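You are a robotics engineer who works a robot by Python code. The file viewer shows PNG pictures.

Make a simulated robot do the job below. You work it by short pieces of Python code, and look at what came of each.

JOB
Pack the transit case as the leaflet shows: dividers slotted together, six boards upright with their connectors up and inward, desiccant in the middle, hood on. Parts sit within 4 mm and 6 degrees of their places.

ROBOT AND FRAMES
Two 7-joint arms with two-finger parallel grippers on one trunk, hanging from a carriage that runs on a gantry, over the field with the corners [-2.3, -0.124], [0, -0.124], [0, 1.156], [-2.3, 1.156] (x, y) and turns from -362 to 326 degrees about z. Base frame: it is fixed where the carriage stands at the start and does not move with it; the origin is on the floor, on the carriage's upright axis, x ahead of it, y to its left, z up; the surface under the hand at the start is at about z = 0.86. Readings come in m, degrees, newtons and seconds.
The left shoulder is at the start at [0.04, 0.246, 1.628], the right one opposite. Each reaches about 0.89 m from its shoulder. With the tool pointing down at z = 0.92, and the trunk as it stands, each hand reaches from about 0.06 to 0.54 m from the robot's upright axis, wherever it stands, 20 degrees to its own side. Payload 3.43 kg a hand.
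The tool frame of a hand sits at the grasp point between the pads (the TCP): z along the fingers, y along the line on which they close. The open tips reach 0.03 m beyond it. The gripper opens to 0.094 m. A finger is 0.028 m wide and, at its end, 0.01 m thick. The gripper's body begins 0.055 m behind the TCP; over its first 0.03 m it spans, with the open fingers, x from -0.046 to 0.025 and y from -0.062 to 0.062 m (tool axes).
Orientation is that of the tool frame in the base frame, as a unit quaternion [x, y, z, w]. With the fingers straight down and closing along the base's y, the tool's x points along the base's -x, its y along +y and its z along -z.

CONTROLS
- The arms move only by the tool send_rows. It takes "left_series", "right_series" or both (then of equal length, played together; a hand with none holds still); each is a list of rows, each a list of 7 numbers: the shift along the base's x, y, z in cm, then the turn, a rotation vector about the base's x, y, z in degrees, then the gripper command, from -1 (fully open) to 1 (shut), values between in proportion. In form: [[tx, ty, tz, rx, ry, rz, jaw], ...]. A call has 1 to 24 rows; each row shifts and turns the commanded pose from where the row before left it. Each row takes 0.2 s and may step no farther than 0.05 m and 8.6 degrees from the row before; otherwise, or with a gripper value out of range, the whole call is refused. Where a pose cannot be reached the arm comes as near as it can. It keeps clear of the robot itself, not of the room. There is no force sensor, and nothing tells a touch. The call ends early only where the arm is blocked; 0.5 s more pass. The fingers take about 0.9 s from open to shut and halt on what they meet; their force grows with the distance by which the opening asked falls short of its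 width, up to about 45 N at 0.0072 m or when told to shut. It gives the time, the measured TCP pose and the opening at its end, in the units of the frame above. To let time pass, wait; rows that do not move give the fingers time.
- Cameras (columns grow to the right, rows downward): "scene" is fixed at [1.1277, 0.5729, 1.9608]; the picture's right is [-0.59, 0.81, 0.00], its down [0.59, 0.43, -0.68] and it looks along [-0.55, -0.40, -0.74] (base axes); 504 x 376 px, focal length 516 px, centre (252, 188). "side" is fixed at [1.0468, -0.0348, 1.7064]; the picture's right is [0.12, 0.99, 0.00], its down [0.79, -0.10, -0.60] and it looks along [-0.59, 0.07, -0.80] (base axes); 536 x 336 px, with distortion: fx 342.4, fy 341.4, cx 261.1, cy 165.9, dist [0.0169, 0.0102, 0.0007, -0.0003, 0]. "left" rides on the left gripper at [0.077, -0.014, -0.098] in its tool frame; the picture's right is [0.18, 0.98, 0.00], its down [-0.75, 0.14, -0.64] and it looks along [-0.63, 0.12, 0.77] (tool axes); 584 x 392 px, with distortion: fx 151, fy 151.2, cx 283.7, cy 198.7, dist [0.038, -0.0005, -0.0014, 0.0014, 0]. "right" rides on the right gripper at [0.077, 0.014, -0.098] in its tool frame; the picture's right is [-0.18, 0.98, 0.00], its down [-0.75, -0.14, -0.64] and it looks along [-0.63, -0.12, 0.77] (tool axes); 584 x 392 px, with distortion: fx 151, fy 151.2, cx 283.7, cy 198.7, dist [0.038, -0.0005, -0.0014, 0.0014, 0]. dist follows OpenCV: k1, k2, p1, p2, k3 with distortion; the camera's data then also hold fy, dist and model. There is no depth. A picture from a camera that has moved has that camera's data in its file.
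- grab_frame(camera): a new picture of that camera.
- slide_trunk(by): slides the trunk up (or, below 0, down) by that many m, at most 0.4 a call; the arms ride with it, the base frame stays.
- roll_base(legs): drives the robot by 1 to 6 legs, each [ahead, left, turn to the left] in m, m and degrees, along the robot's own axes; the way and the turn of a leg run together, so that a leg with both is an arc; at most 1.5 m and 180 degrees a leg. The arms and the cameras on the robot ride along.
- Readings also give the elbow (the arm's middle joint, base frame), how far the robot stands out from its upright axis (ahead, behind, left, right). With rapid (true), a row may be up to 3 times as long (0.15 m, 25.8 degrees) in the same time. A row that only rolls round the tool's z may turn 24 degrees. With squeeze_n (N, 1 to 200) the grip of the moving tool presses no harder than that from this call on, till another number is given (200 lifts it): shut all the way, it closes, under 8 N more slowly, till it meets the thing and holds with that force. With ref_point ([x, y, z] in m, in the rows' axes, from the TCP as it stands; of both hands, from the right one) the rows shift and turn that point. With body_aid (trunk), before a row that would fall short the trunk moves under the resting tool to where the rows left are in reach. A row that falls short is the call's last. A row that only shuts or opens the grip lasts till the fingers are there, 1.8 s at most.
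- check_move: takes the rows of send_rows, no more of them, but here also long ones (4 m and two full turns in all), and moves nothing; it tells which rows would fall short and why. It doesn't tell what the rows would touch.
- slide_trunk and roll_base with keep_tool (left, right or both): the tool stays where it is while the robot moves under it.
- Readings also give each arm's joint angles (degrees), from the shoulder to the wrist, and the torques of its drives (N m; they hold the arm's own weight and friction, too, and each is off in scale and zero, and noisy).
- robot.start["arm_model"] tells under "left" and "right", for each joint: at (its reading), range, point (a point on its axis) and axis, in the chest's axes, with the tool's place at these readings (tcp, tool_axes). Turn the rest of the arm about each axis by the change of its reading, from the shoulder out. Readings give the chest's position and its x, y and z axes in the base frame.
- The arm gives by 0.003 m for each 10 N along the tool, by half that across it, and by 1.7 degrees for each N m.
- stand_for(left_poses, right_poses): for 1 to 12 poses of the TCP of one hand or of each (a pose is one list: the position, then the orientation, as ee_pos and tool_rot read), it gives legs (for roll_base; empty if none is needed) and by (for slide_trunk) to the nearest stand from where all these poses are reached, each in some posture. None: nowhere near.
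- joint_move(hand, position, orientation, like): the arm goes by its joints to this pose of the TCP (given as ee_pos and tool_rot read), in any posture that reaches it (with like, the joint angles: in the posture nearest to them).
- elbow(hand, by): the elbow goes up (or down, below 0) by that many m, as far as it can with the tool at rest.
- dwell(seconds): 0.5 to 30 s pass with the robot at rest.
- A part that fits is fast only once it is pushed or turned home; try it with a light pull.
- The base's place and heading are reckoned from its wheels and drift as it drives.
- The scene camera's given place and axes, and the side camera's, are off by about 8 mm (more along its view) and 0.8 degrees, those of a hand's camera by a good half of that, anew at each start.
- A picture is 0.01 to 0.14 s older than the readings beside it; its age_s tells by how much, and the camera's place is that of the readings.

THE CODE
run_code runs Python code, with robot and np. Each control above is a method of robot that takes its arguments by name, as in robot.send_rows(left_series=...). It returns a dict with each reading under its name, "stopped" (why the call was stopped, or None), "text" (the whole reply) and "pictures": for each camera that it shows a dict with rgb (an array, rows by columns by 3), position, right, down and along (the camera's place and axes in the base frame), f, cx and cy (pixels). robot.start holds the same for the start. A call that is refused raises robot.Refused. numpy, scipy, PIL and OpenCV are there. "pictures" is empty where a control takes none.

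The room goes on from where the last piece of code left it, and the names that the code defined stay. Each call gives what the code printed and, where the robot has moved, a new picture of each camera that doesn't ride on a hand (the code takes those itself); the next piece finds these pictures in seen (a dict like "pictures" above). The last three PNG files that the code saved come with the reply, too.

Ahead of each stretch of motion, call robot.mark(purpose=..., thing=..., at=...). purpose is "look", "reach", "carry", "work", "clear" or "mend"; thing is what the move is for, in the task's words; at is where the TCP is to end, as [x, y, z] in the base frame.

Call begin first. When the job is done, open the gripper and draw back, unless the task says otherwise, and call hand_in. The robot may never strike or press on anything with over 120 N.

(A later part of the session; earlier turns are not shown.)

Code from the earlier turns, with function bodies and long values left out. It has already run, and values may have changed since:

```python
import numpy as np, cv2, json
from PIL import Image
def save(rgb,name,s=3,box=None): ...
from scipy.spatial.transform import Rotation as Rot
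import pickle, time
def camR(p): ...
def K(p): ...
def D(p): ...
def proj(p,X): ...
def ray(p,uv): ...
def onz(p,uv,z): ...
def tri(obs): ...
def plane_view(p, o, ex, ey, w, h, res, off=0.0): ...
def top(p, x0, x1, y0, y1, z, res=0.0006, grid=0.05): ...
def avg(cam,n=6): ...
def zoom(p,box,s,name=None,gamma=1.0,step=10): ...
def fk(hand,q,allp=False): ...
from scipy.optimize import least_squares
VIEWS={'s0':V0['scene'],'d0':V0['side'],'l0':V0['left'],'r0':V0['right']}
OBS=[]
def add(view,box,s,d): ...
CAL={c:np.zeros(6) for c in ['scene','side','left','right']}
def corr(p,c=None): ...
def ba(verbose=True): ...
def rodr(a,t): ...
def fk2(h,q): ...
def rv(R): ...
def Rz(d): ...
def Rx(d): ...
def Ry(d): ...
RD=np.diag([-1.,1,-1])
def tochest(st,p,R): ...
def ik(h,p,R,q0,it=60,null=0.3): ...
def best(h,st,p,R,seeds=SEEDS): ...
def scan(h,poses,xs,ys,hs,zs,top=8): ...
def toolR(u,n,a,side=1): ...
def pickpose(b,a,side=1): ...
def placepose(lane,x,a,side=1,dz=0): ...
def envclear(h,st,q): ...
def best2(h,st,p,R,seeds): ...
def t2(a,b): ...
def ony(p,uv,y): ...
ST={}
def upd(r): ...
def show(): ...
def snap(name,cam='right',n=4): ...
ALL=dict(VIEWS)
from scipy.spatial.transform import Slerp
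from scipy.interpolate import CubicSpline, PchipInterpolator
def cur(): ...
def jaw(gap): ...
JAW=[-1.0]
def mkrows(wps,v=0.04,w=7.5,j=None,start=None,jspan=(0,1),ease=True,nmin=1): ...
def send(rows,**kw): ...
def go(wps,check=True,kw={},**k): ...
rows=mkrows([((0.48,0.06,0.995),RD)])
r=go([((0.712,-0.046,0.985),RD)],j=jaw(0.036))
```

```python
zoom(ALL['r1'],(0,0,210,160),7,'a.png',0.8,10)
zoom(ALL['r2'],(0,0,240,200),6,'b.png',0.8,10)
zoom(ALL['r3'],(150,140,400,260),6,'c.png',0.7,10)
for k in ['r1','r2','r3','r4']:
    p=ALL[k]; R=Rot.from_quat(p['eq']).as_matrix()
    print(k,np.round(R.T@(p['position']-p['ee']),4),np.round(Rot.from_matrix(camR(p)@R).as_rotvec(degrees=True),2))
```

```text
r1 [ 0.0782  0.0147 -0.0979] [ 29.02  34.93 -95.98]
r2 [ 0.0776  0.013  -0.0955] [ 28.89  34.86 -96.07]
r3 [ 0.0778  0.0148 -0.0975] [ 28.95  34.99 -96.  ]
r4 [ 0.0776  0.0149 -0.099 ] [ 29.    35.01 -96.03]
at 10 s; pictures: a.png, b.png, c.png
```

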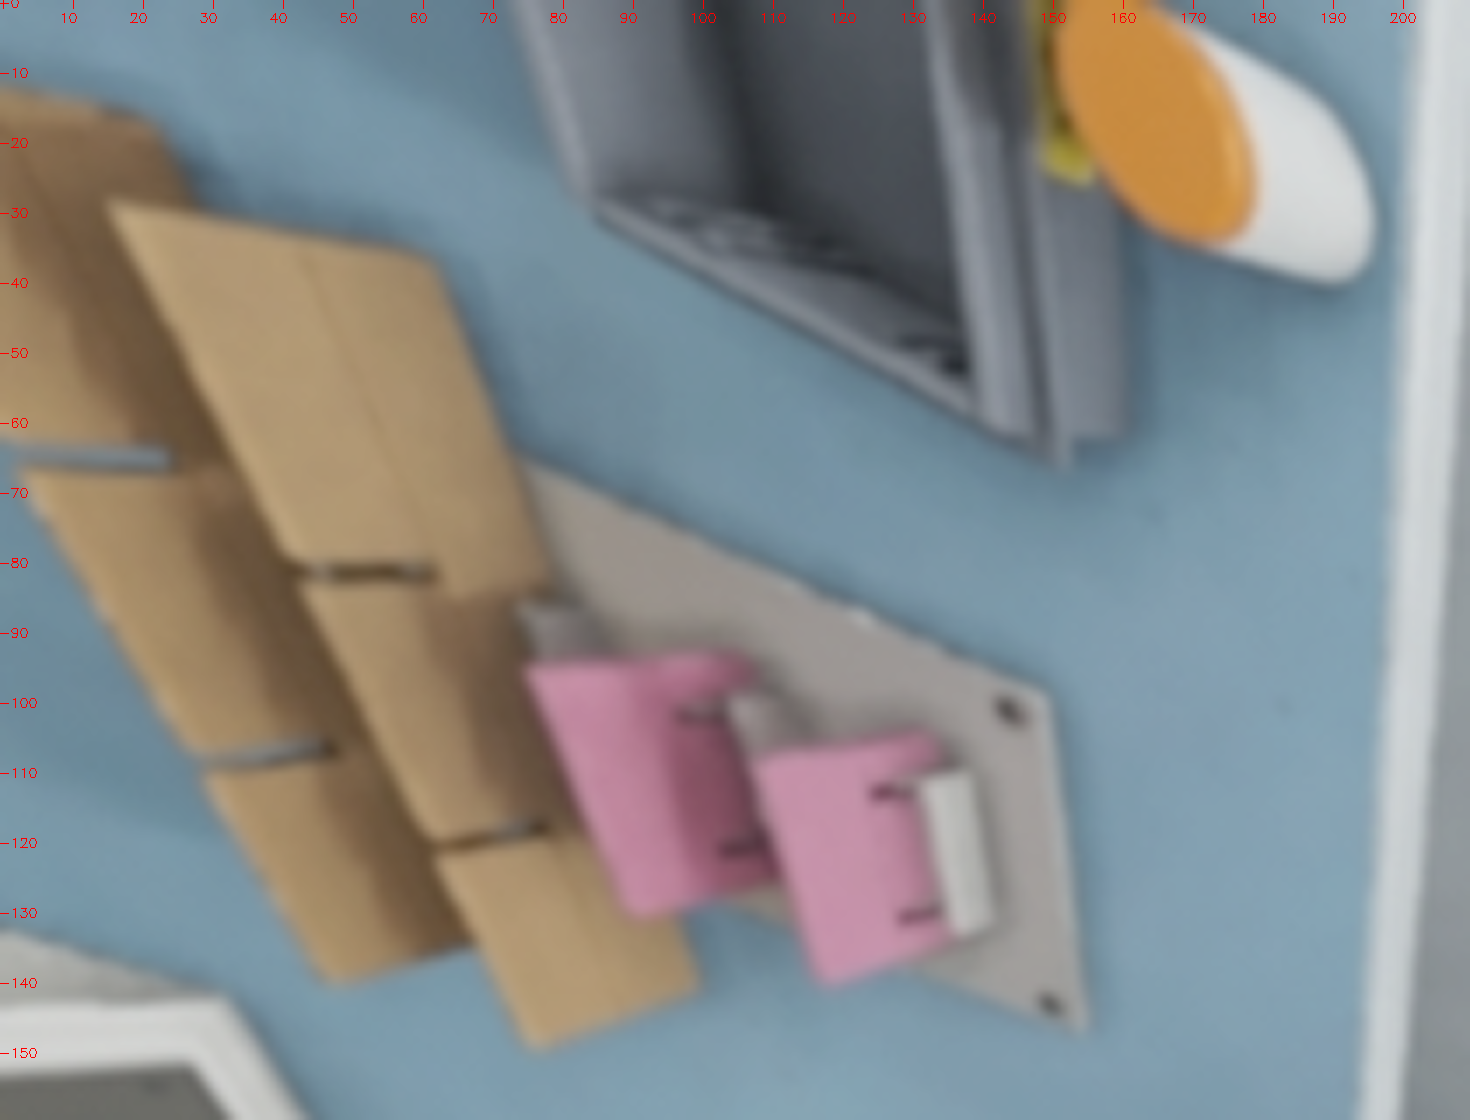

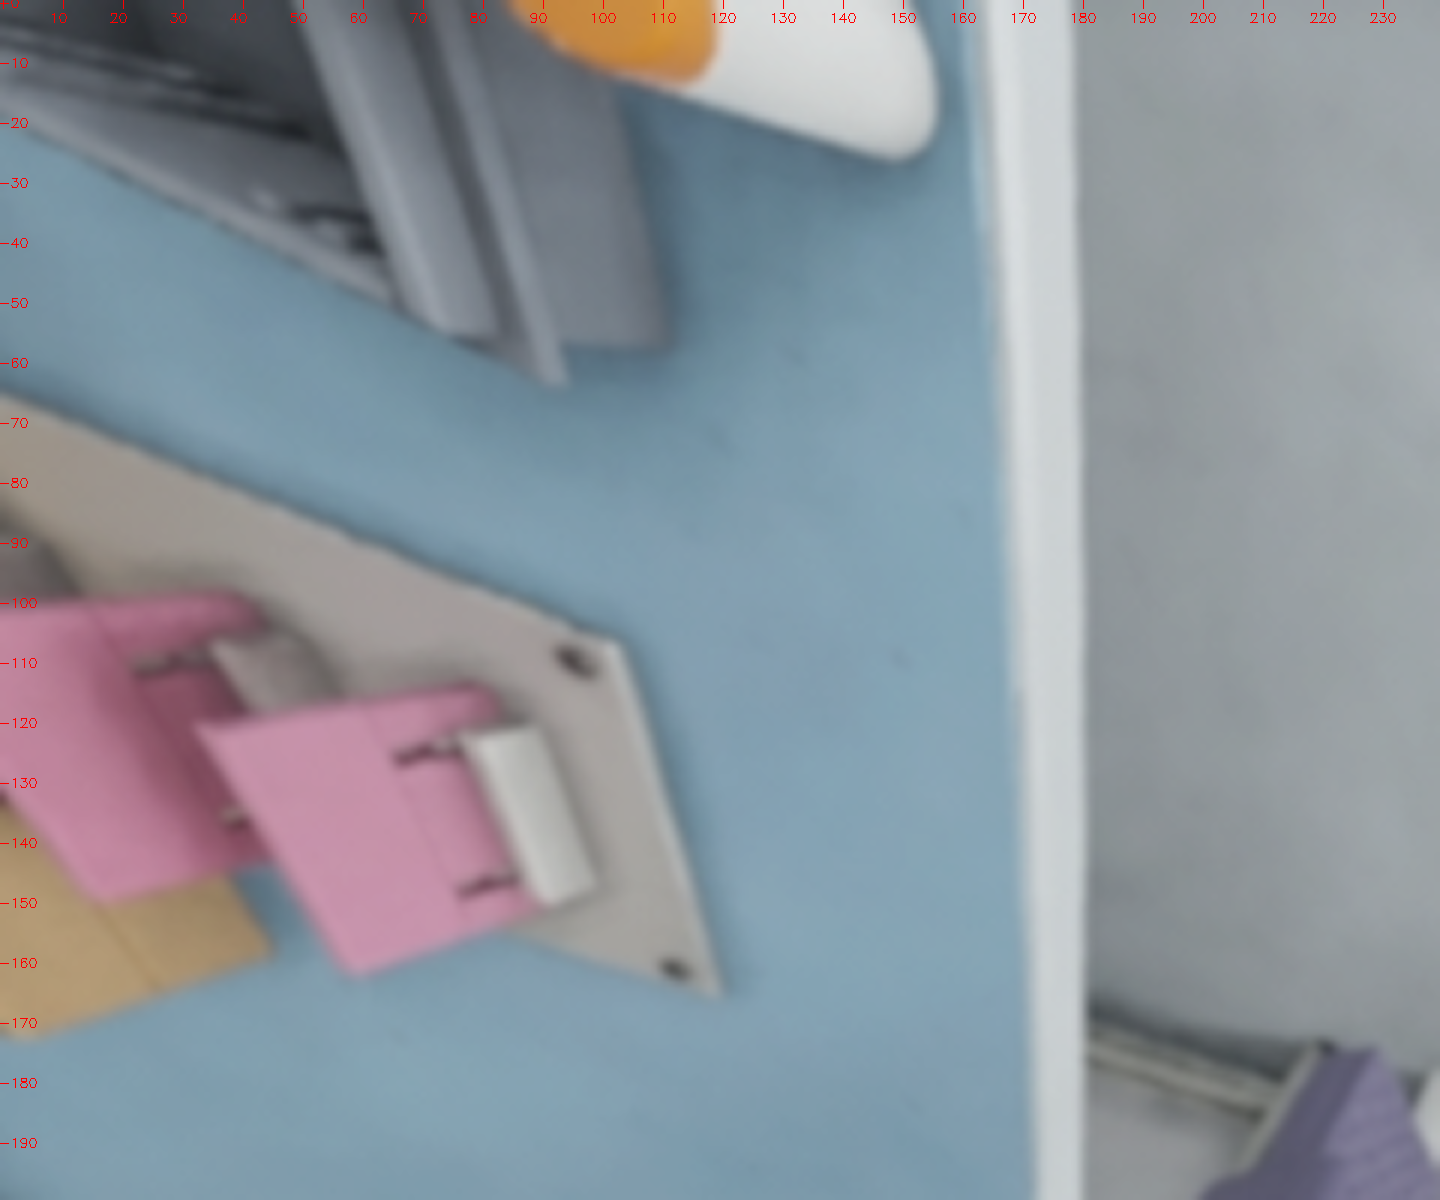

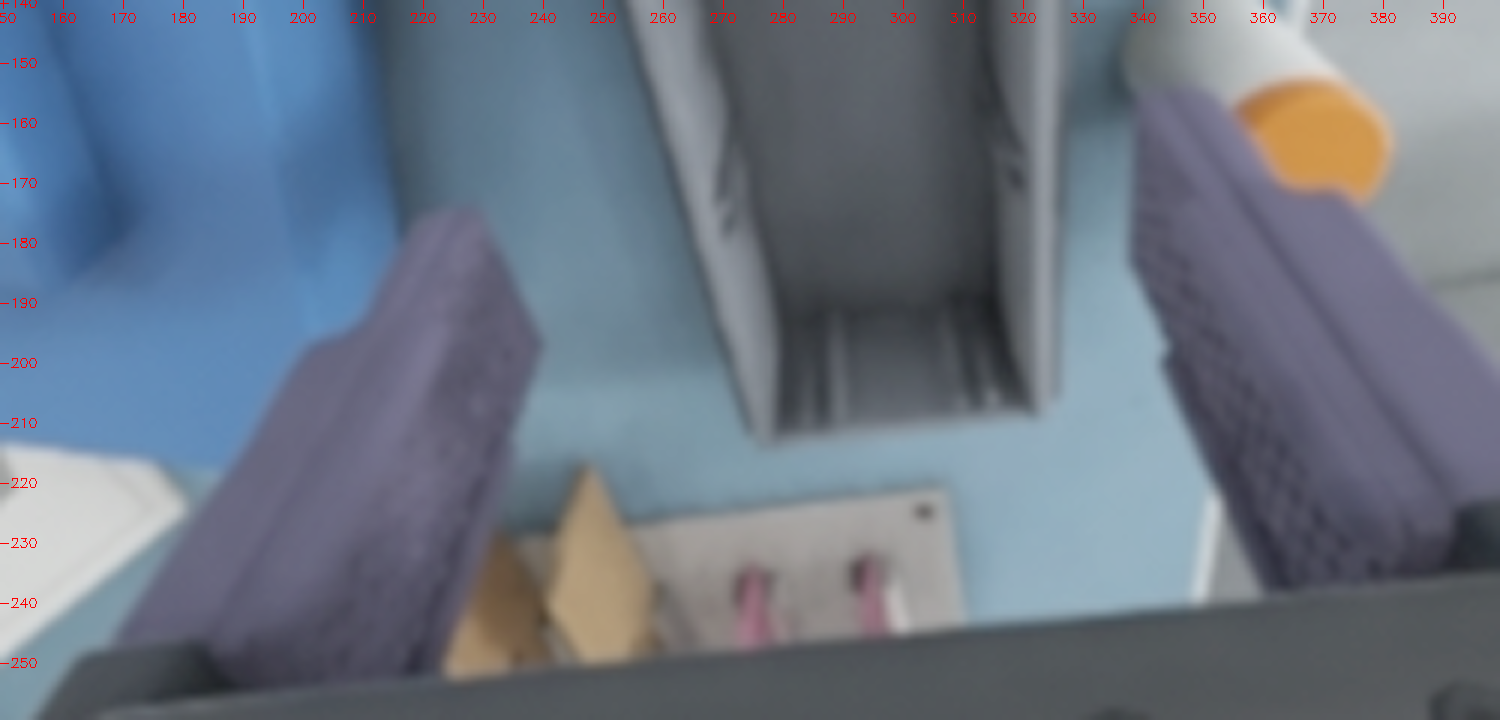

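```python
for i in range(3):
    r=robot.grab_frame(camera='right'); p=r['pictures']['right']; print(p['position'],p['along'],p['age_s'])
print(r['text'])
print(ALL['r4']['position'],ST['right_ee_pos'],ST['right_tool_rot'])
r=upd(robot.dwell(seconds=0.5)); show()
r=robot.grab_frame(camera='right'); p=r['pictures']['right']; print(p['position'],p['along'],p['age_s'])
pp,R=cur(); print(R.T@(p['position']-pp))
print(np.abs(p['rgb'].astype(float)-ALL['r4']['rgb']).mean())
p=ALL['r0']; R=Rot.from_quat(robot.start['right_tool_rot']).as_matrix(); print(R.T@(p['position']-robot.start['right_ee_pos']))
```

```text
[ 0.6324 -0.0305  1.0835] [ 0.6245 -0.1209 -0.7715] 0.102
[ 0.6324 -0.0305  1.0835] [ 0.6245 -0.1209 -0.7715] 0.102
[ 0.6324 -0.0305  1.0835] [ 0.6245 -0.1209 -0.7715] 0.102
taken
[ 0.6324 -0.0305  1.0835] [0.709, -0.0456, 0.9838] [-0.001, 1.0, -0.002, -0.005]
{'t': 10.3, 'stopped': None, 'right_ee_pos': [0.7087, -0.0459, 0.9836], 'right_tool_rot': [-0.001, 1.0, -0.002, -0.004], 'right_finger_gap': 0.0356, 'right_joint angles': [19.7, 22.6, 43.7, 55.2, -15.0, -85.0, 1.7], 'right_joint torques': [12.14, 13.64, 0.31, 8.84, 0.12, -0.05, 0.08], 'robot x, y, heading': [0.0001, 0.252, 35.0], 'chest position': [-0.0013, 0.2488, 1.5187]}
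[ 0.6319 -0.0307  1.0831] [ 0.6258 -0.1215 -0.7704] 0.112
[ 0.07756361  0.01495748 -0.09894286]
9.864353275556798
[ 0.07849307  0.01410693 -0.09647161]
at 10 s; pictures: scene, side
```

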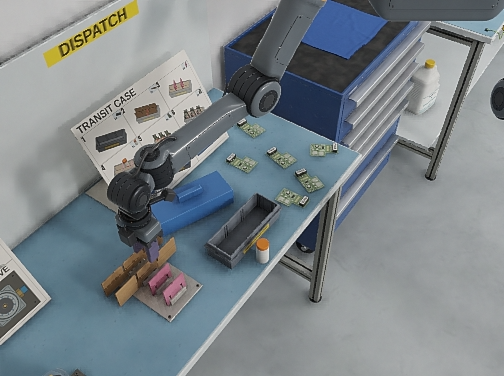

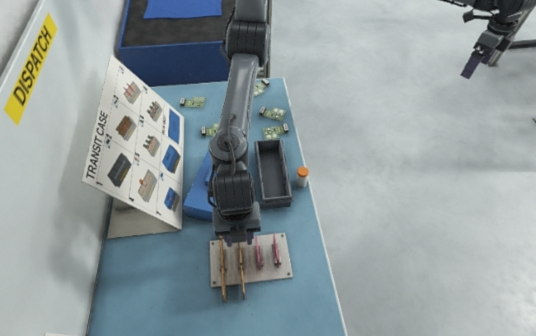

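```python
for k in ['r1','r2','r3','r4']: VIEWS[k]=ALL[k]
add('r1',(0,0),7,dict(scr_mp=(1008,710),scr_pp=(1050,1003),B_m=(103,199),Bb_m=(433,262),B_p=(531,1052),Bb_p=(703,991),C_m=(522,665),C_p=(631,920),D_m=(752,760),D_p=(822,987),A_p=(331,987),plate_mp=(1050,690),plate_pp=(1092,1035),ledge_pp=(1068,472),rim_pm=(588,212),bot_pp=(1128,435)))
add('r2',(0,0),6,dict(scr_mp=(575,661),scr_pp=(675,969),D_m=(190,721),D_p=(352,980),plate_mp=(622,642),plate_pp=(726,1000),ledge_pp=(571,389),bot_pp=(673,350),rim_pp=(447,332),Bb_p=(277,955),C_p=(100,908)))
add('r3',(150,140),6,dict(scr_mp=(924,511),plate_mp=(946,487),rim_pm=(762,446),rim_pp=(1043,415),des=(1314,141),leaf_p=(190,510),Bb_m=(588,460)))
add('r3',(190,0),7,dict(rim_mm=(198,78),hoodb_mp=(58,203)))
add('r4',(150,0),5.5,dict(scr_mp=(1268,475),plate_mp=(1328,402),A_m=(285,340),B_m=(612,255),B_p=(803,1250),C_m=(950,722),D_m=(1232,680),D_p=(1168,1017),hoodb_pp=(316,263),hood_pp=(150,218),Bb_m=(655,280)))
add('r4',(0,0),2.5,dict(leaf_p=(333,207)))
add('s0',(95,180),8,dict(plate_mp=(864,843),plate_pp=(603,1133),Bb_m=(650,568),Bb_p=(208,1012),bot_pp=(1092,712),hoodb_pp=(657,403),hoodb_mp=(1216,158)))
add('d0',(170,125),7,dict(plate_mp=(806,753),plate_pp=(859,1063),bot_pp=(842,568),hoodb_pp=(362,588)))
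DV={}
def vcam(v,cal=None,dv=None):
    p=ALL[v]; q=corr(p,cal); d=DV.get(v) if dv is None else dv
    if d is not None:
        q['position']=q['position']+d[:3]; R2=camR(q)@Rot.from_rotvec(d[3:]).as_matrix().T; q['right'],q['down'],q['along']=R2
    q['cx']=q['cx']-0.5; q['cy']=q['cy']-0.5
    return q
def ba2():
    names=sorted({k for v,k,_ in OBS if sum(o[1]==k for o in OBS)>1})
    X0=np.array([tri([(vcam(v),uv) for v,kk,uv in OBS if kk==k])[0] for k in names])
    cams=list(CAL); hv=[v for v in VIEWS if v[0] in 'rl']; n0=24+6*len(hv)
    def res(x):
        cal={c:x[6*i:6*i+6] for i,c in enumerate(cams)}; dv={v:x[24+6*i:30+6*i] for i,v in enumerate(hv)}; X=x[n0:].reshape(-1,3); out=[]
        for v in VIEWS:
            o=[(names.index(k),uv) for vv,k,uv in OBS if vv==v and k in names]
            p=vcam(v,cal[VIEWS[v]['cam']],dv.get(v))
            e=((proj(p,X[[i for i,_ in o]])-np.array([u for _,u in o]))/0.4).ravel()
            out.append(e/(1+(e/2)**2)**0.25)
        for c in cams:
            s=1 if c in('scene','side') else 0.55
            out.append(cal[c][:3]/(0.006*s)); out.append(cal[c][3:]/(np.radians(0.55)*s))
        for v in hv:
            s=3 if v in('r0','l0') else 1
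            out.append(dv[v][:3]/0.0007/s); out.append(dv[v][3:]/np.radians(0.1)/s)
        return np.concatenate(out)
    r=least_squares(res,np.r_[np.concatenate([CAL[c] for c in cams]),np.zeros(6*len(hv)),X0.ravel()],x_scale=0.001)
    for i,c in enumerate(cams): CAL[c]=r.x[6*i:6*i+6]
    for i,v in enumerate(hv): DV[v]=r.x[24+6*i:30+6*i]
    sd=np.sqrt(np.diag(np.linalg.inv(r.jac.T@r.jac)))
    PT=dict(zip(names,r.x[n0:].reshape(-1,3)))
    for i,c in enumerate(cams): print(c,np.round(CAL[c][:3]*1000,1),np.round(np.degrees(CAL[c][3:]),2),np.round(sd[6*i:6*i+3]*1000,1))
    for v in hv: print(v,np.round(DV[v][:3]*1000,1),np.round(np.degrees(DV[v][3:]),2))
    for k in names: print(k,np.round(PT[k],4),[(v,np.round(proj(vcam(v),PT[k])-uv,1).tolist()) for v,kk,uv in OBS if kk==k])
    return PT
PT=ba2()
```

```text
scene [ 2.1 -0.3 -1.4] [ 0.27  0.15 -0.46] [4.4 4.2 3.7]
side [-2.5  4.1 -2.4] [-0.12  0.03  0.25] [3.8 3.8 3.1]
left [-0.4  1.3 -4.3] [-0.05  0.    0.23] [2.4 2.6 2.7]
right [-1.8 -3.2  3.1] [0.18 0.05 0.13] [1.7 2.1 2.4]
l0 [-0.7 -0.3  1.7] [-0.15  0.03  0.17]
r0 [-0.2 -0.1  1.2] [ 0.03 -0.01 -0.06]
r1 [ 0.2 -0.2 -0.3] [ 0.02  0.01 -0.06]
r2 [0.  0.1 0.4] [-0.02 -0.02  0.11]
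r3 [ 0.3  0.  -0.3] [-0.02  0.01 -0.12]
r4 [-0.4  0.1 -0.2] [ 0.   -0.01  0.09]
A_m [ 0.6169 -0.0913  0.9284] [('s0', [0.0, -0.1]), ('d0', [0.1, -0.2]), ('l0', [-0.0, -0.3]), ('r4', [0.0, 0.1])]
A_p [ 0.8159 -0.092   0.926 ] [('s0', [0.3, -0.0]), ('d0', [-0.1, 0.2]), ('r1', [-0.0, 0.1])]
B_m [ 0.6167 -0.0468  0.929 ] [('s0', [-0.3, -0.2]), ('d0', [0.0, -0.4]), ('l0', [-0.1, 0.2]), ('r1', [0.2, 0.9]), ('r4', [-0.3, -0.2])]
B_p [ 0.8156 -0.0473  0.9263] [('s0', [-0.2, 0.0]), ('d0', [0.1, 0.1]), ('r1', [-0.1, -0.3]), ('r4', [0.3, -0.0])]
Bb_m [ 0.6157 -0.0454  0.8705] [('r1', [0.1, -0.6]), ('r3', [-0.2, -0.1]), ('r4', [0.3, 0.4]), ('s0', [0.3, -0.6])]
Bb_p [ 0.8141 -0.045   0.87  ] [('r1', [-0.1, -0.3]), ('r2', [0.1, 0.2]), ('s0', [-0.0, -0.1])]
C_m [ 0.6802 -0.0052  0.9284] [('s0', [0.3, -0.4]), ('d0', [-0.2, -1.3]), ('r1', [0.6, -0.4]), ('r4', [-0.1, 0.6])]
C_p [ 0.7503 -0.0047  0.9271] [('s0', [0.1, 0.7]), ('r1', [0.3, 0.1]), ('r2', [-0.3, -0.1])]
D_m [0.6817 0.0394 0.9289] [('s0', [-0.3, -0.9]), ('d0', [-0.4, -0.7]), ('r0', [-0.2, -0.1]), ('r1', [-0.1, -0.1]), ('r2', [0.3, 1.2]), ('r4', [0.0, -0.1])]
D_p [0.7502 0.0402 0.9272] [('s0', [0.1, -0.2]), ('r0', [0.1, 0.4]), ('r1', [0.2, 0.0]), ('r2', [0.0, -0.2]), ('r4', [-0.1, 0.1])]
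b1_a [ 0.1538 -0.1314  0.8705] [('s0', [0.0, -0.0]), ('d0', [0.0, 0.0])]
b1_b [ 0.1043 -0.121   0.8776] [('s0', [-0.0, 0.1]), ('d0', [-0.0, -0.1])]
b3_a [ 0.2875 -0.0574  0.8714] [('s0', [0.0, -0.1]), ('d0', [0.0, 0.1])]
b3_b [ 0.2352 -0.0575  0.8755] [('s0', [-0.0, 0.0]), ('d0', [-0.0, -0.0])]
b4_a [0.2471 0.1301 0.8702] [('s0', [-0.0, 0.0]), ('d0', [-0.0, -0.0])]
bot_pp [0.5765 0.1034 0.8669] [('r1', [0.1, 0.5]), ('r2', [-0.1, -0.3]), ('s0', [0.1, 0.2]), ('d0', [-0.0, 0.1])]
des [0.5041 0.1481 0.9303] [('s0', [0.4, 0.0]), ('d0', [0.4, -0.1]), ('r0', [0.0, -0.2]), ('l0', [0.8, -0.2]), ('r3', [-1.3, 3.7])]
hood_mm [ 0.3239 -0.0918  0.9132] [('d0', [0.1, 0.3]), ('s0', [0.1, -0.2])]
hood_mp [ 0.3604 -0.007   0.921 ] [('s0', [-0.0, 0.1]), ('d0', [-0.0, -0.2])]
hood_pm [ 0.5306 -0.1693  0.9198] [('s0', [-0.0, -0.2]), ('d0', [-0.2, 0.4]), ('r0', [0.2, -0.1])]
hood_pp [ 0.6082 -0.092   0.9493] [('s0', [-14.7, 3.4]), ('d0', [-1.7, 9.3]), ('r0', [0.3, 24.8]), ('r4', [0.0, -0.2])]
hoodb_mp [ 0.3615 -0.0083  0.8571] [('r3', [0.1, -0.1]), ('s0', [-0.4, -0.1])]
hoodb_pp [ 0.6102 -0.0858  0.9218] [('r4', [0.1, -0.1]), ('s0', [-13.4, -0.8]), ('d0', [0.1, 5.2])]
leaf_m [ 0.196  -0.1968  0.8767] [('s0', [-0.0, 0.2]), ('d0', [-0.1, -0.2])]
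leaf_p [ 0.6154 -0.196   0.8693] [('s0', [0.3, 0.1]), ('d0', [0.2, -0.2]), ('r0', [-0.0, -0.5]), ('r3', [-0.7, 0.0]), ('r4', [0.0, 0.3])]
ledge_pp [0.5847 0.1038 0.8951] [('r1', [-0.0, 0.3]), ('r2', [0.0, -0.2])]
plate_mp [0.6553 0.0756 0.8675] [('r1', [-0.3, 0.8]), ('r2', [-0.1, 0.5]), ('r3', [0.1, -0.3]), ('r4', [-0.1, -0.4]), ('s0', [0.1, 0.1]), ('d0', [-0.1, 0.1])]
plate_pp [0.7747 0.0762 0.8673] [('r1', [-0.5, -0.2]), ('r2', [-0.0, -0.0]), ('s0', [0.1, 0.3]), ('d0', [0.3, 0.0])]
rim_mm [0.3678 0.0309 0.9181] [('s0', [-0.1, -0.3]), ('d0', [-0.4, 0.1]), ('r3', [0.1, -0.0])]
rim_mp [0.3678 0.107  0.9149] [('s0', [0.0, 0.4]), ('d0', [0.4, -0.0]), ('l0', [-0.2, -0.0])]
rim_pm [0.5755 0.0275 0.9149] [('s0', [0.4, 1.1]), ('d0', [0.4, 0.6]), ('r0', [-0.3, 0.3]), ('l0', [0.8, 0.4]), ('r1', [-0.6, -1.0]), ('r3', [0.3, -0.1])]
rim_pp [0.577  0.103  0.9157] [('s0', [0.0, 0.3]), ('d0', [0.1, 0.4]), ('r0', [-0.1, -0.0]), ('l0', [-1.2, 0.2]), ('r2', [-0.0, -0.2]), ('r3', [1.0, -0.1])]
scr_mm [ 0.6643 -0.1161  0.8687] [('d0', [0.1, -0.1]), ('r0', [-0.1, 0.1])]
scr_mp [0.6642 0.066  0.8707] [('s0', [-0.0, 0.0]), ('d0', [-0.1, -0.1]), ('r0', [0.1, -0.2]), ('r1', [0.0, 0.2]), ('r2', [0.0, 0.2]), ('r3', [-0.2, 0.1]), ('r4', [-0.1, -0.1])]
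scr_pm [ 0.7666 -0.1164  0.8691] [('d0', [0.1, -0.0]), ('r0', [-0.2, 0.1])]
scr_pp [0.7663 0.0655 0.8691] [('s0', [-0.1, -0.1]), ('d0', [-0.3, -0.2]), ('r1', [-0.0, 0.0]), ('r2', [0.2, 0.2])]
at 10 s; pictures: none, as the robot has not moved
```

```python
Image.fromarray(np.hstack([zoom(ALL[k],(140,120,300,280),3.2,None,0.8,20) for k in ['s1','s2','s3']])).save('a.png')
Image.fromarray(np.hstack([zoom(ALL[k],(165,90,315,250),3.4,None,0.8,20) for k in ['d1','d2','d3']])).save('b.png')
```

```text
at 10 s; pictures: a.png, b.png
```

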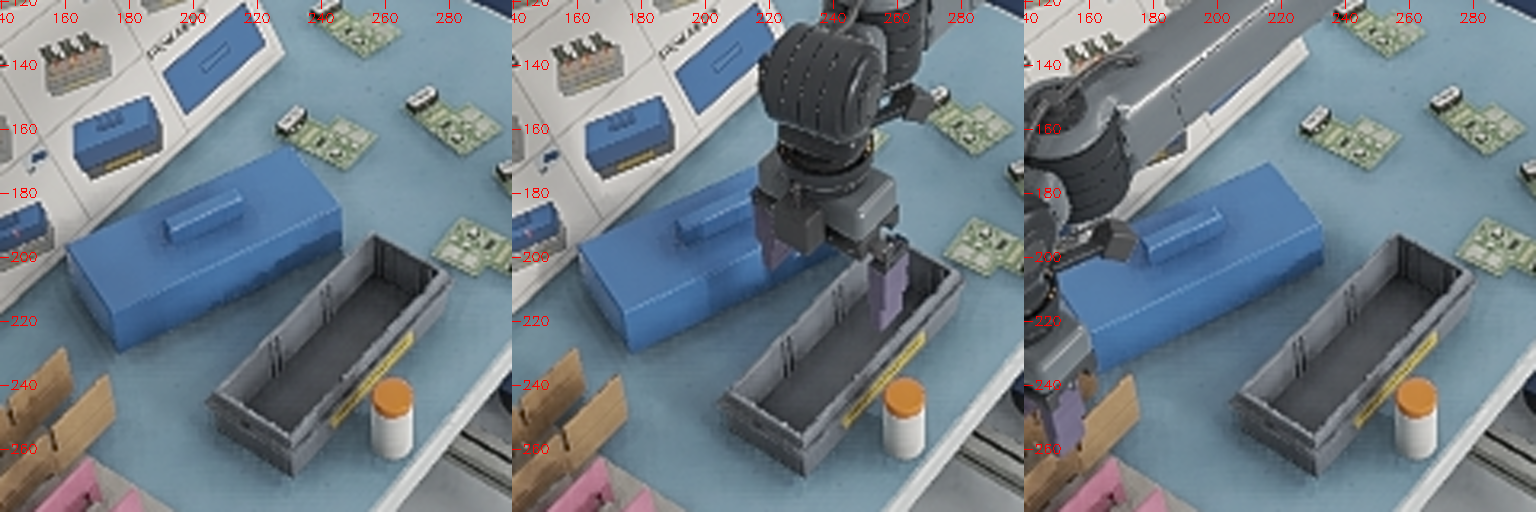

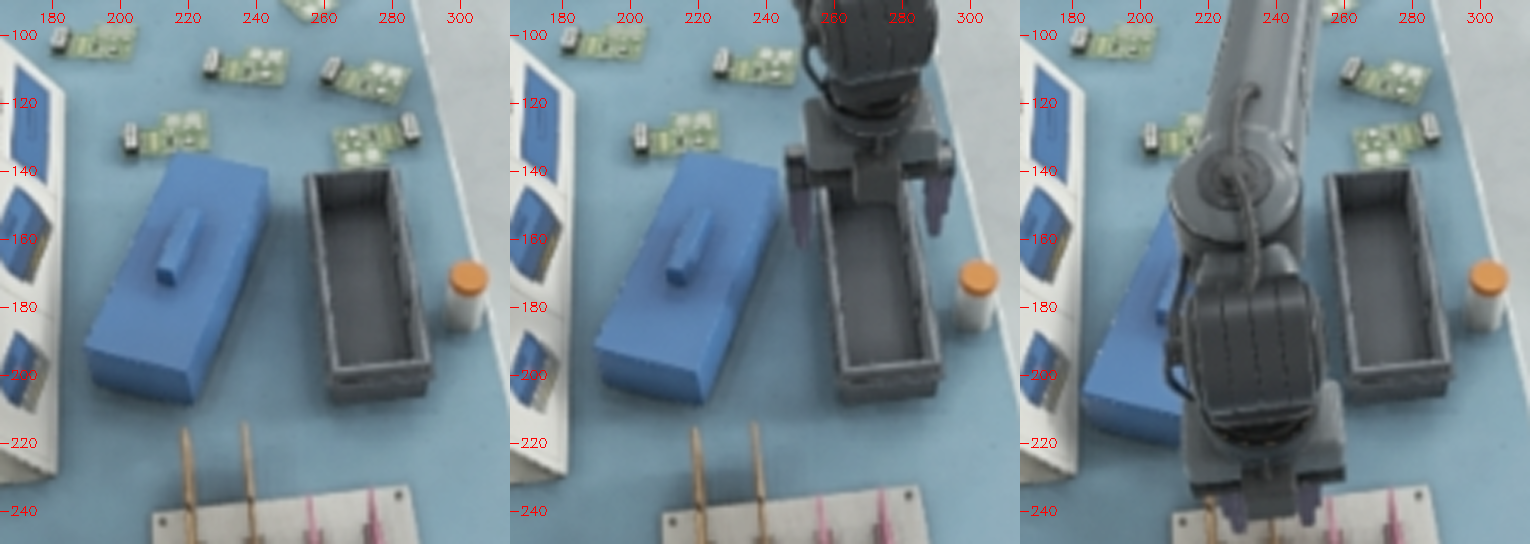

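```python
OBS[:]=[o for o in OBS if not(o[0]=='r4' and o[1].startswith('hood')) and not (o[0]=='r3' and o[1]=='des')]
import io,contextlib
with contextlib.redirect_stdout(io.StringIO()): PT=ba2()
print({c:(np.round(CAL[c][:3]*1000,1),np.round(np.degrees(CAL[c][3:]),2)) for c in CAL})
snap('r4b');snap('s4','scene');snap('d4','side')
p=vcam('r4')
for z in [0.865,0.92]: print(z,onz(p,(150+316/5.5-.5,263/5.5-.5),z),onz(p,(150+150/5.5-.5,218/5.5-.5),z))
print(PT['hood_pp'],PT['hoodb_pp'])
Image.fromarray(np.hstack([top(vcam(k),0.28,0.68,-0.25,0.05,0.92,0.0005) for k in ['s1','s4']])).save('a.png')
print(np.abs(ALL['s4']['rgb'].astype(float)-ALL['s3']['rgb']).mean())
Image.fromarray(top(vcam('r3'),0.35,0.6,0.01,0.125,0.916,0.0002,0.01)).save('b.png')
```

```text
{'scene': (array([ 1. , -0.3,  0.5]), array([ 0.26,  0.11, -0.48])), 'side': (array([-0.8,  2.6, -1.3]), array([-0.06,  0.13,  0.21])), 'left': (array([-1.1,  1.4, -3.8]), array([-0.04,  0.02,  0.23])), 'right': (array([-1.6, -3.1,  2.1]), array([0.25, 0.04, 0.17]))}
0.865 [ 0.60282292 -0.1057946   0.865     ] [ 0.59343524 -0.13157659  0.865     ]
0.92 [ 0.61007661 -0.08690072  0.92      ] [ 0.60309428 -0.10607675  0.92      ]
[ 0.56339147 -0.08790324  0.92173671] [ 0.56461204 -0.08817265  0.87017614]
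0.8284433749859281
at 10 s; pictures: a.png, b.png
```

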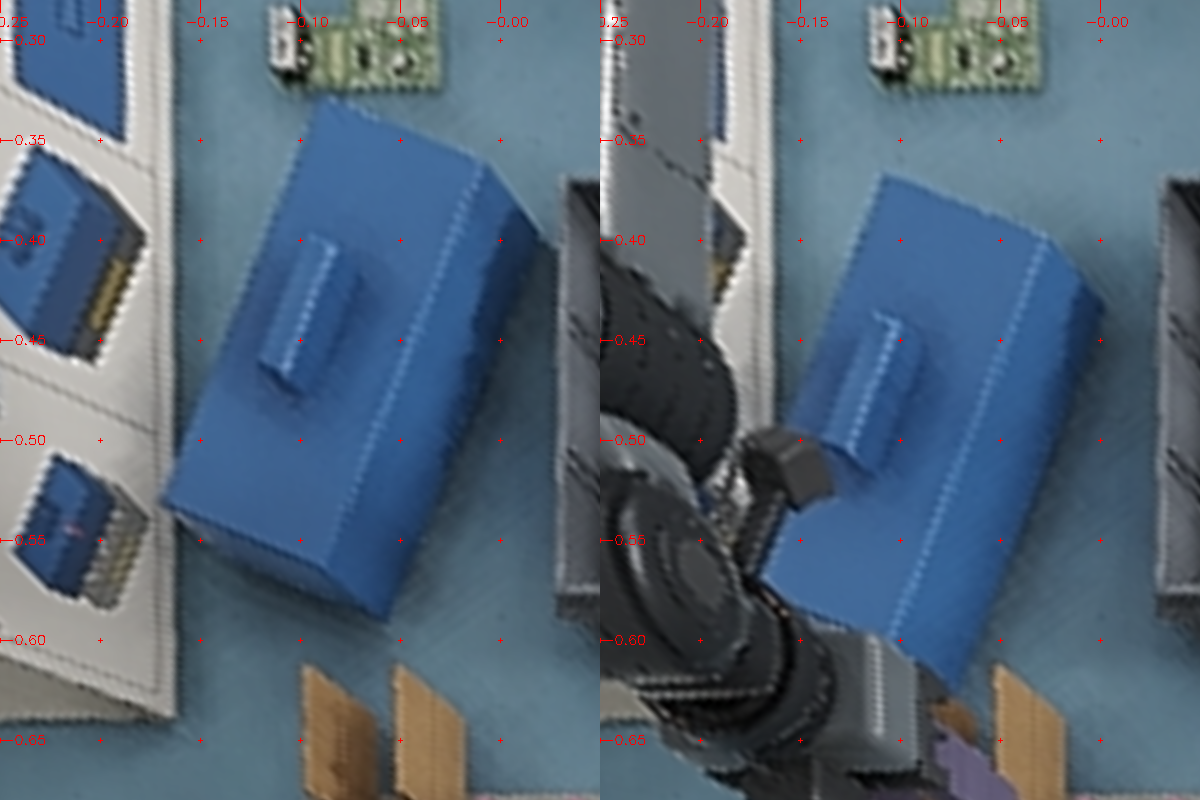

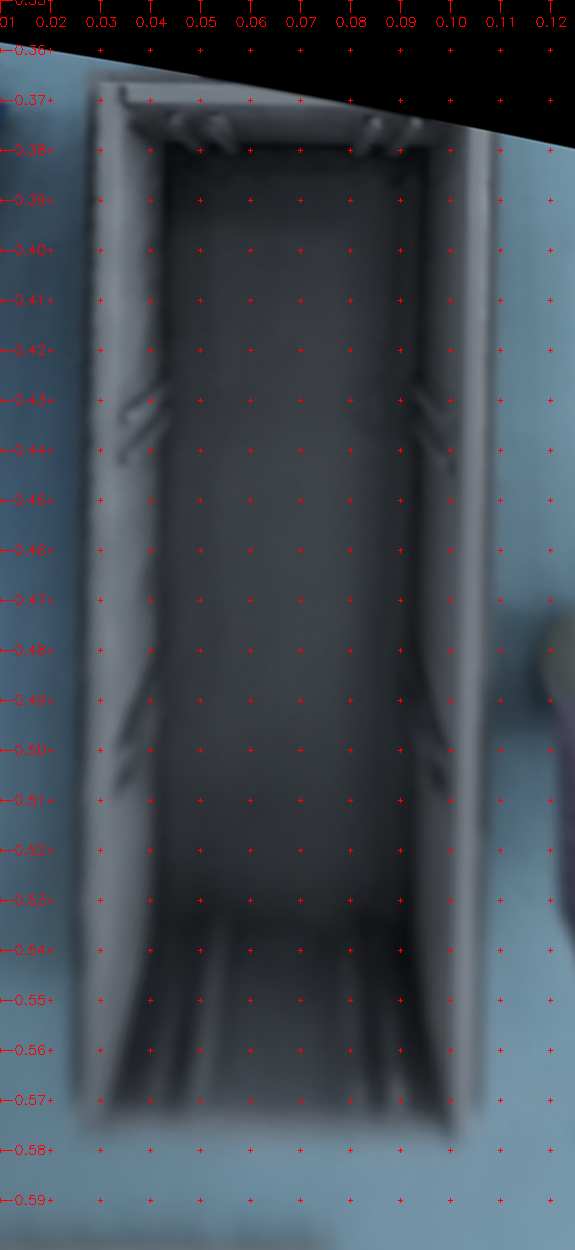

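```python
from scipy.ndimage import map_coordinates, gaussian_filter, gaussian_filter1d
EDG=[]
for ax in range(3):
    o=[a for a in range(3) if a!=ax]
    for s0 in(-1,1):
        for s1 in(-1,1): EDG.append((ax,o[0],s0,o[1],s1))
def box(c,R,lo,hi):
    lo=np.array(lo,float);hi=np.array(hi,float); return (np.asarray(c,float)+R@((lo+hi)/2),R,np.abs(hi-lo)/2)
def epts(b,e,t):
    ax,a0,s0,a1,s1=EDG[e]; L=np.zeros((len(t),3)); L[:,ax]=t; L[:,a0]=s0; L[:,a1]=s1
    return b[0]+(L*b[2])@b[1].T
def hidden(C,X,boxes,pad=-0.0003):
    h=np.zeros(len(X),bool)
    for b in boxes:
        o=b[1].T@(C-b[0]); d=(X-C)@b[1]; d[np.abs(d)<1e-12]=1e-12; hs=b[2]+pad
        t1=(-hs-o)/d; t2=(hs-o)/d; tn=np.minimum(t1,t2).max(1); tf=np.maximum(t1,t2).min(1)
        h|=(tn<tf)&(tn<1)&(tf>0)
    return h
TC=np.array([0.078,0.0143,-0.0973]); RCT=Rot.from_rotvec([28.97,34.95,-96.02],degrees=True).as_matrix()
def toolof(p,cal=None):
    # tool pose that goes with a (corrected) right camera pose
    c=CAL['right'] if cal is None else cal
    Rc=Rot.from_rotvec(c[3:6]).as_matrix().T@camR(p); pos=p['position']-Rc.T@c[:3]
    Rt=Rc.T@RCT; return pos-Rt@TC,Rt
def fingers(pt,Rt,gap,m=0.002):
    out=[]
    for s in(-1,1):
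        out.append(box(pt,Rt,(-0.014-m,s*(gap/2-0.0003),-0.06),(0.014+m,s*(gap/2+0.010+m),0.03+m)))
        out.append(box(pt,Rt,(-0.016-m,s*(gap/2+0.002),-0.06),(0.016+m,s*(gap/2+0.018+m),0.008+m)))
        out.append(box(pt,Rt,(-0.02,s*(gap/2+0.001),-0.06),(0.02,s*(gap/2+0.021),-0.04)))
    return out
def bodymask(uv): return uv[:,1]>np.interp(uv[:,0],[0,90,160,410,480,584],[392,392,255,232,392,392])
def measure(v,p,B,use,rng=2.5,step=3,thr=3.0,occ=(),creases=(),mask=None):
    img=gaussian_filter(ALL[v]['rgb'].astype(np.float32),(0.5,0.5,0)); H,W=img.shape[:2]; C=p['position']; out=[]
    hand=ALL[v]['cam']=='right'; occ=list(occ)
    if hand: occ+=fingers(*toolof(p),ALL[v].get('gap',0.094))
    for nm in use:
        b=B[nm]; o=b[1].T@(C-b[0])
        for e,(ax,a0,s0,a1,s1) in enumerate(EDG):
            f0=s0*o[a0]>b[2][a0]; f1=s1*o[a1]>b[2][a1]
            if not(f0!=f1 or (f0 and f1 and nm in creases)): continue
            tt=np.linspace(-1,1,200); uv=proj(p,epts(b,e,tt)); ok=(uv[:,0]>4)&(uv[:,0]<W-5)&(uv[:,1]>4)&(uv[:,1]<H-5)
            if ok.sum()<3: continue
            tt=tt[ok]; s=np.r_[0,np.cumsum(np.linalg.norm(np.diff(uv[ok],axis=0),axis=1))]
            if s[-1]<6: continue
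            t=np.interp(np.arange(2.5,s[-1]-2.5,step),s,tt); X=epts(b,e,t); uv=proj(p,X)
            d=proj(p,epts(b,e,t+1e-3))-uv; d/=np.linalg.norm(d,axis=1,keepdims=True); n=np.c_[-d[:,1],d[:,0]]
            ok=~hidden(C,X,list(B.values())+occ)
            if hand: ok&=~bodymask(uv)
            if mask is not None: ok&=~mask(uv)
            if not ok.any(): continue
            t,uv,d,n=t[ok],uv[ok],d[ok],n[ok]
            ss=np.arange(-rng-1,rng+1.01,0.25); G=uv[:,None,None]+ss[None,:,None,None]*n[:,None,None]+np.array([-1,0,1.])[None,None,:,None]*d[:,None,None]
            pr=np.stack([map_coordinates(img[...,c],[G[...,1],G[...,0]],order=3,mode='nearest').mean(2) for c in range(3)],-1)
            g=np.gradient(pr,0.25,axis=1); lum=g.mean(-1,keepdims=True); g=np.sqrt(lum[...,0]**2+4*((g-lum)**2).mean(-1))
            for i in range(len(t)):
                gi=g[i]; pk=[k for k in range(4,len(ss)-4) if gi[k]>=gi[k-1] and gi[k]>gi[k+1] and gi[k]>thr]
                if not pk: continue
                k=max(pk,key=lambda k:gi[k]*np.exp(-(ss[k]/rng)**2)); den=gi[k-1]-2*gi[k]+gi[k+1]; off=ss[k]+0.25*0.5*(gi[k-1]-gi[k+1])/den
                out.append((nm,e,t[i],*(uv[i]+off*n[i]),*n[i],gi[k]))
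    return out
def packm(M):
    G={}
    for m in M: G.setdefault((m[0],m[1]),[]).append(m[2:])
    return {k:np.array(v) for k,v in G.items()}
def eres(p,B,G,sig=0.35):
    if not G: return np.zeros(0)
    X=np.concatenate([epts(B[k[0]],k[1],a[:,0]) for k,a in G.items()]); A=np.concatenate(list(G.values()))
    w=np.concatenate([np.full(len(a),min(1,np.sqrt(6/len(a)))) for a in G.values()])
    e=((proj(p,X)-A[:,1:3])*A[:,3:5]).sum(1)/sig
    return w*np.minimum(1,A[:,5]/8)*np.sign(e)*np.sqrt(2*np.log1p(e*e/2))
def overlay(v,p,B,bx,s,name=None,G=None,gamma=0.7,draw=None,occ=()):
    im=zoom(ALL[v],bx,s,None,gamma,10 if s>4 else 20); C=p['position']
    for nm,b in B.items():
        if draw is not None and nm not in draw: continue
        for e in range(12):
            X=epts(b,e,np.linspace(-1,1,max(8,int(b[2][EDG[e][0]]*2/0.0012)))); X=X[~hidden(C,X,list(B.values())+list(occ))]
            for u in (proj(p,X)-bx[:2]+0.5)*s:
                if abs(u).max()<5000: cv2.circle(im,(int(u[0]),int(u[1])),1,(255,255,0),-1)
    if G:
        for a in G.values():
            for u in (a[:,1:3]-bx[:2]+0.5)*s: cv2.circle(im,(int(u[0]),int(u[1])),2,(255,0,0),-1)
    if name: Image.fromarray(im).save(name)
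    return im
PR=dict(zt=0.865,kx=0.472,ky=0.067,kyaw=-0.017,kL=0.1045,kW=0.038,kH=0.0505,kw=0.0035,lw=0.005,lz1=0.036,lz0=0.032,px=0.715,py=-0.025,pyaw=0.,pL=0.06,pW=0.10,pH=0.004,dL=0.1,dH=0.057,dT=0.002,cL=0.034,cH=0.057,cT=0.002)
for n,y in zip('ABCD',[-0.091,-0.046,-0.005,0.04]): PR.update({n+'x':0.715,n+'y':y,n+'yaw':0.,n+'lean':0.})
def casebox(P,c=None,R=None):
    if c is None: c=(P['kx'],P['ky'],P['zt']); R=rodr((0,0,1),P['kyaw'])
    L,W,H,w,l=P['kL'],P['kW'],P['kH'],P['kw'],P['lw']; B={}
    for s,n in((-1,'m'),(1,'p')):
        B['wy'+n]=box(c,R,(-L,s*(W-w),0),(L,s*W,H)); B['wx'+n]=box(c,R,(s*(L-w),-W,0),(s*L,W,H))
        B['ly'+n]=box(c,R,(-L-l,s*(W-w/2),P['lz0']),(L+l,s*(W+l),P['lz1'])); B['lx'+n]=box(c,R,(s*(L-w/2),-W-l,P['lz0']),(s*(L+l),W+l,P['lz1']))
    B['floor']=box(c,R,(-L+0.001,-W+0.001,0),(L-0.001,W-0.001,0.003))
    return B
def rackbox(P,have='ABCD'):
    B={'plate':box((P['px'],P['py'],P['zt']),rodr((0,0,1),P['pyaw']),(-P['pL'],-P['pW'],0),(P['pL'],P['pW'],P['pH']))}
    for n in have:
        k='d' if n in 'AB' else 'c'; R=rodr((0,0,1),P[n+'yaw'])@rodr((1,0,0),P[n+'lean'])
        B[n]=box((P[n+'x'],P[n+'y'],P['zt']+P['pH']),R,(-P[k+'L'],-P[k+'T'],0),(P[k+'L'],P[k+'T'],P[k+'H']))
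    return B
def model0(P): return {**casebox(P),**rackbox(P)}
B=model0(PR)
overlay('r3',vcam('r3'),B,(190,0,380,250),6,'a.png')
overlay('r2',vcam('r2'),B,(0,0,200,180),7,'b.png')
overlay('r1',vcam('r1'),B,(0,0,200,160),7,'c.png')
```

```text
at 10 s; pictures: a.png, b.png, c.png
```

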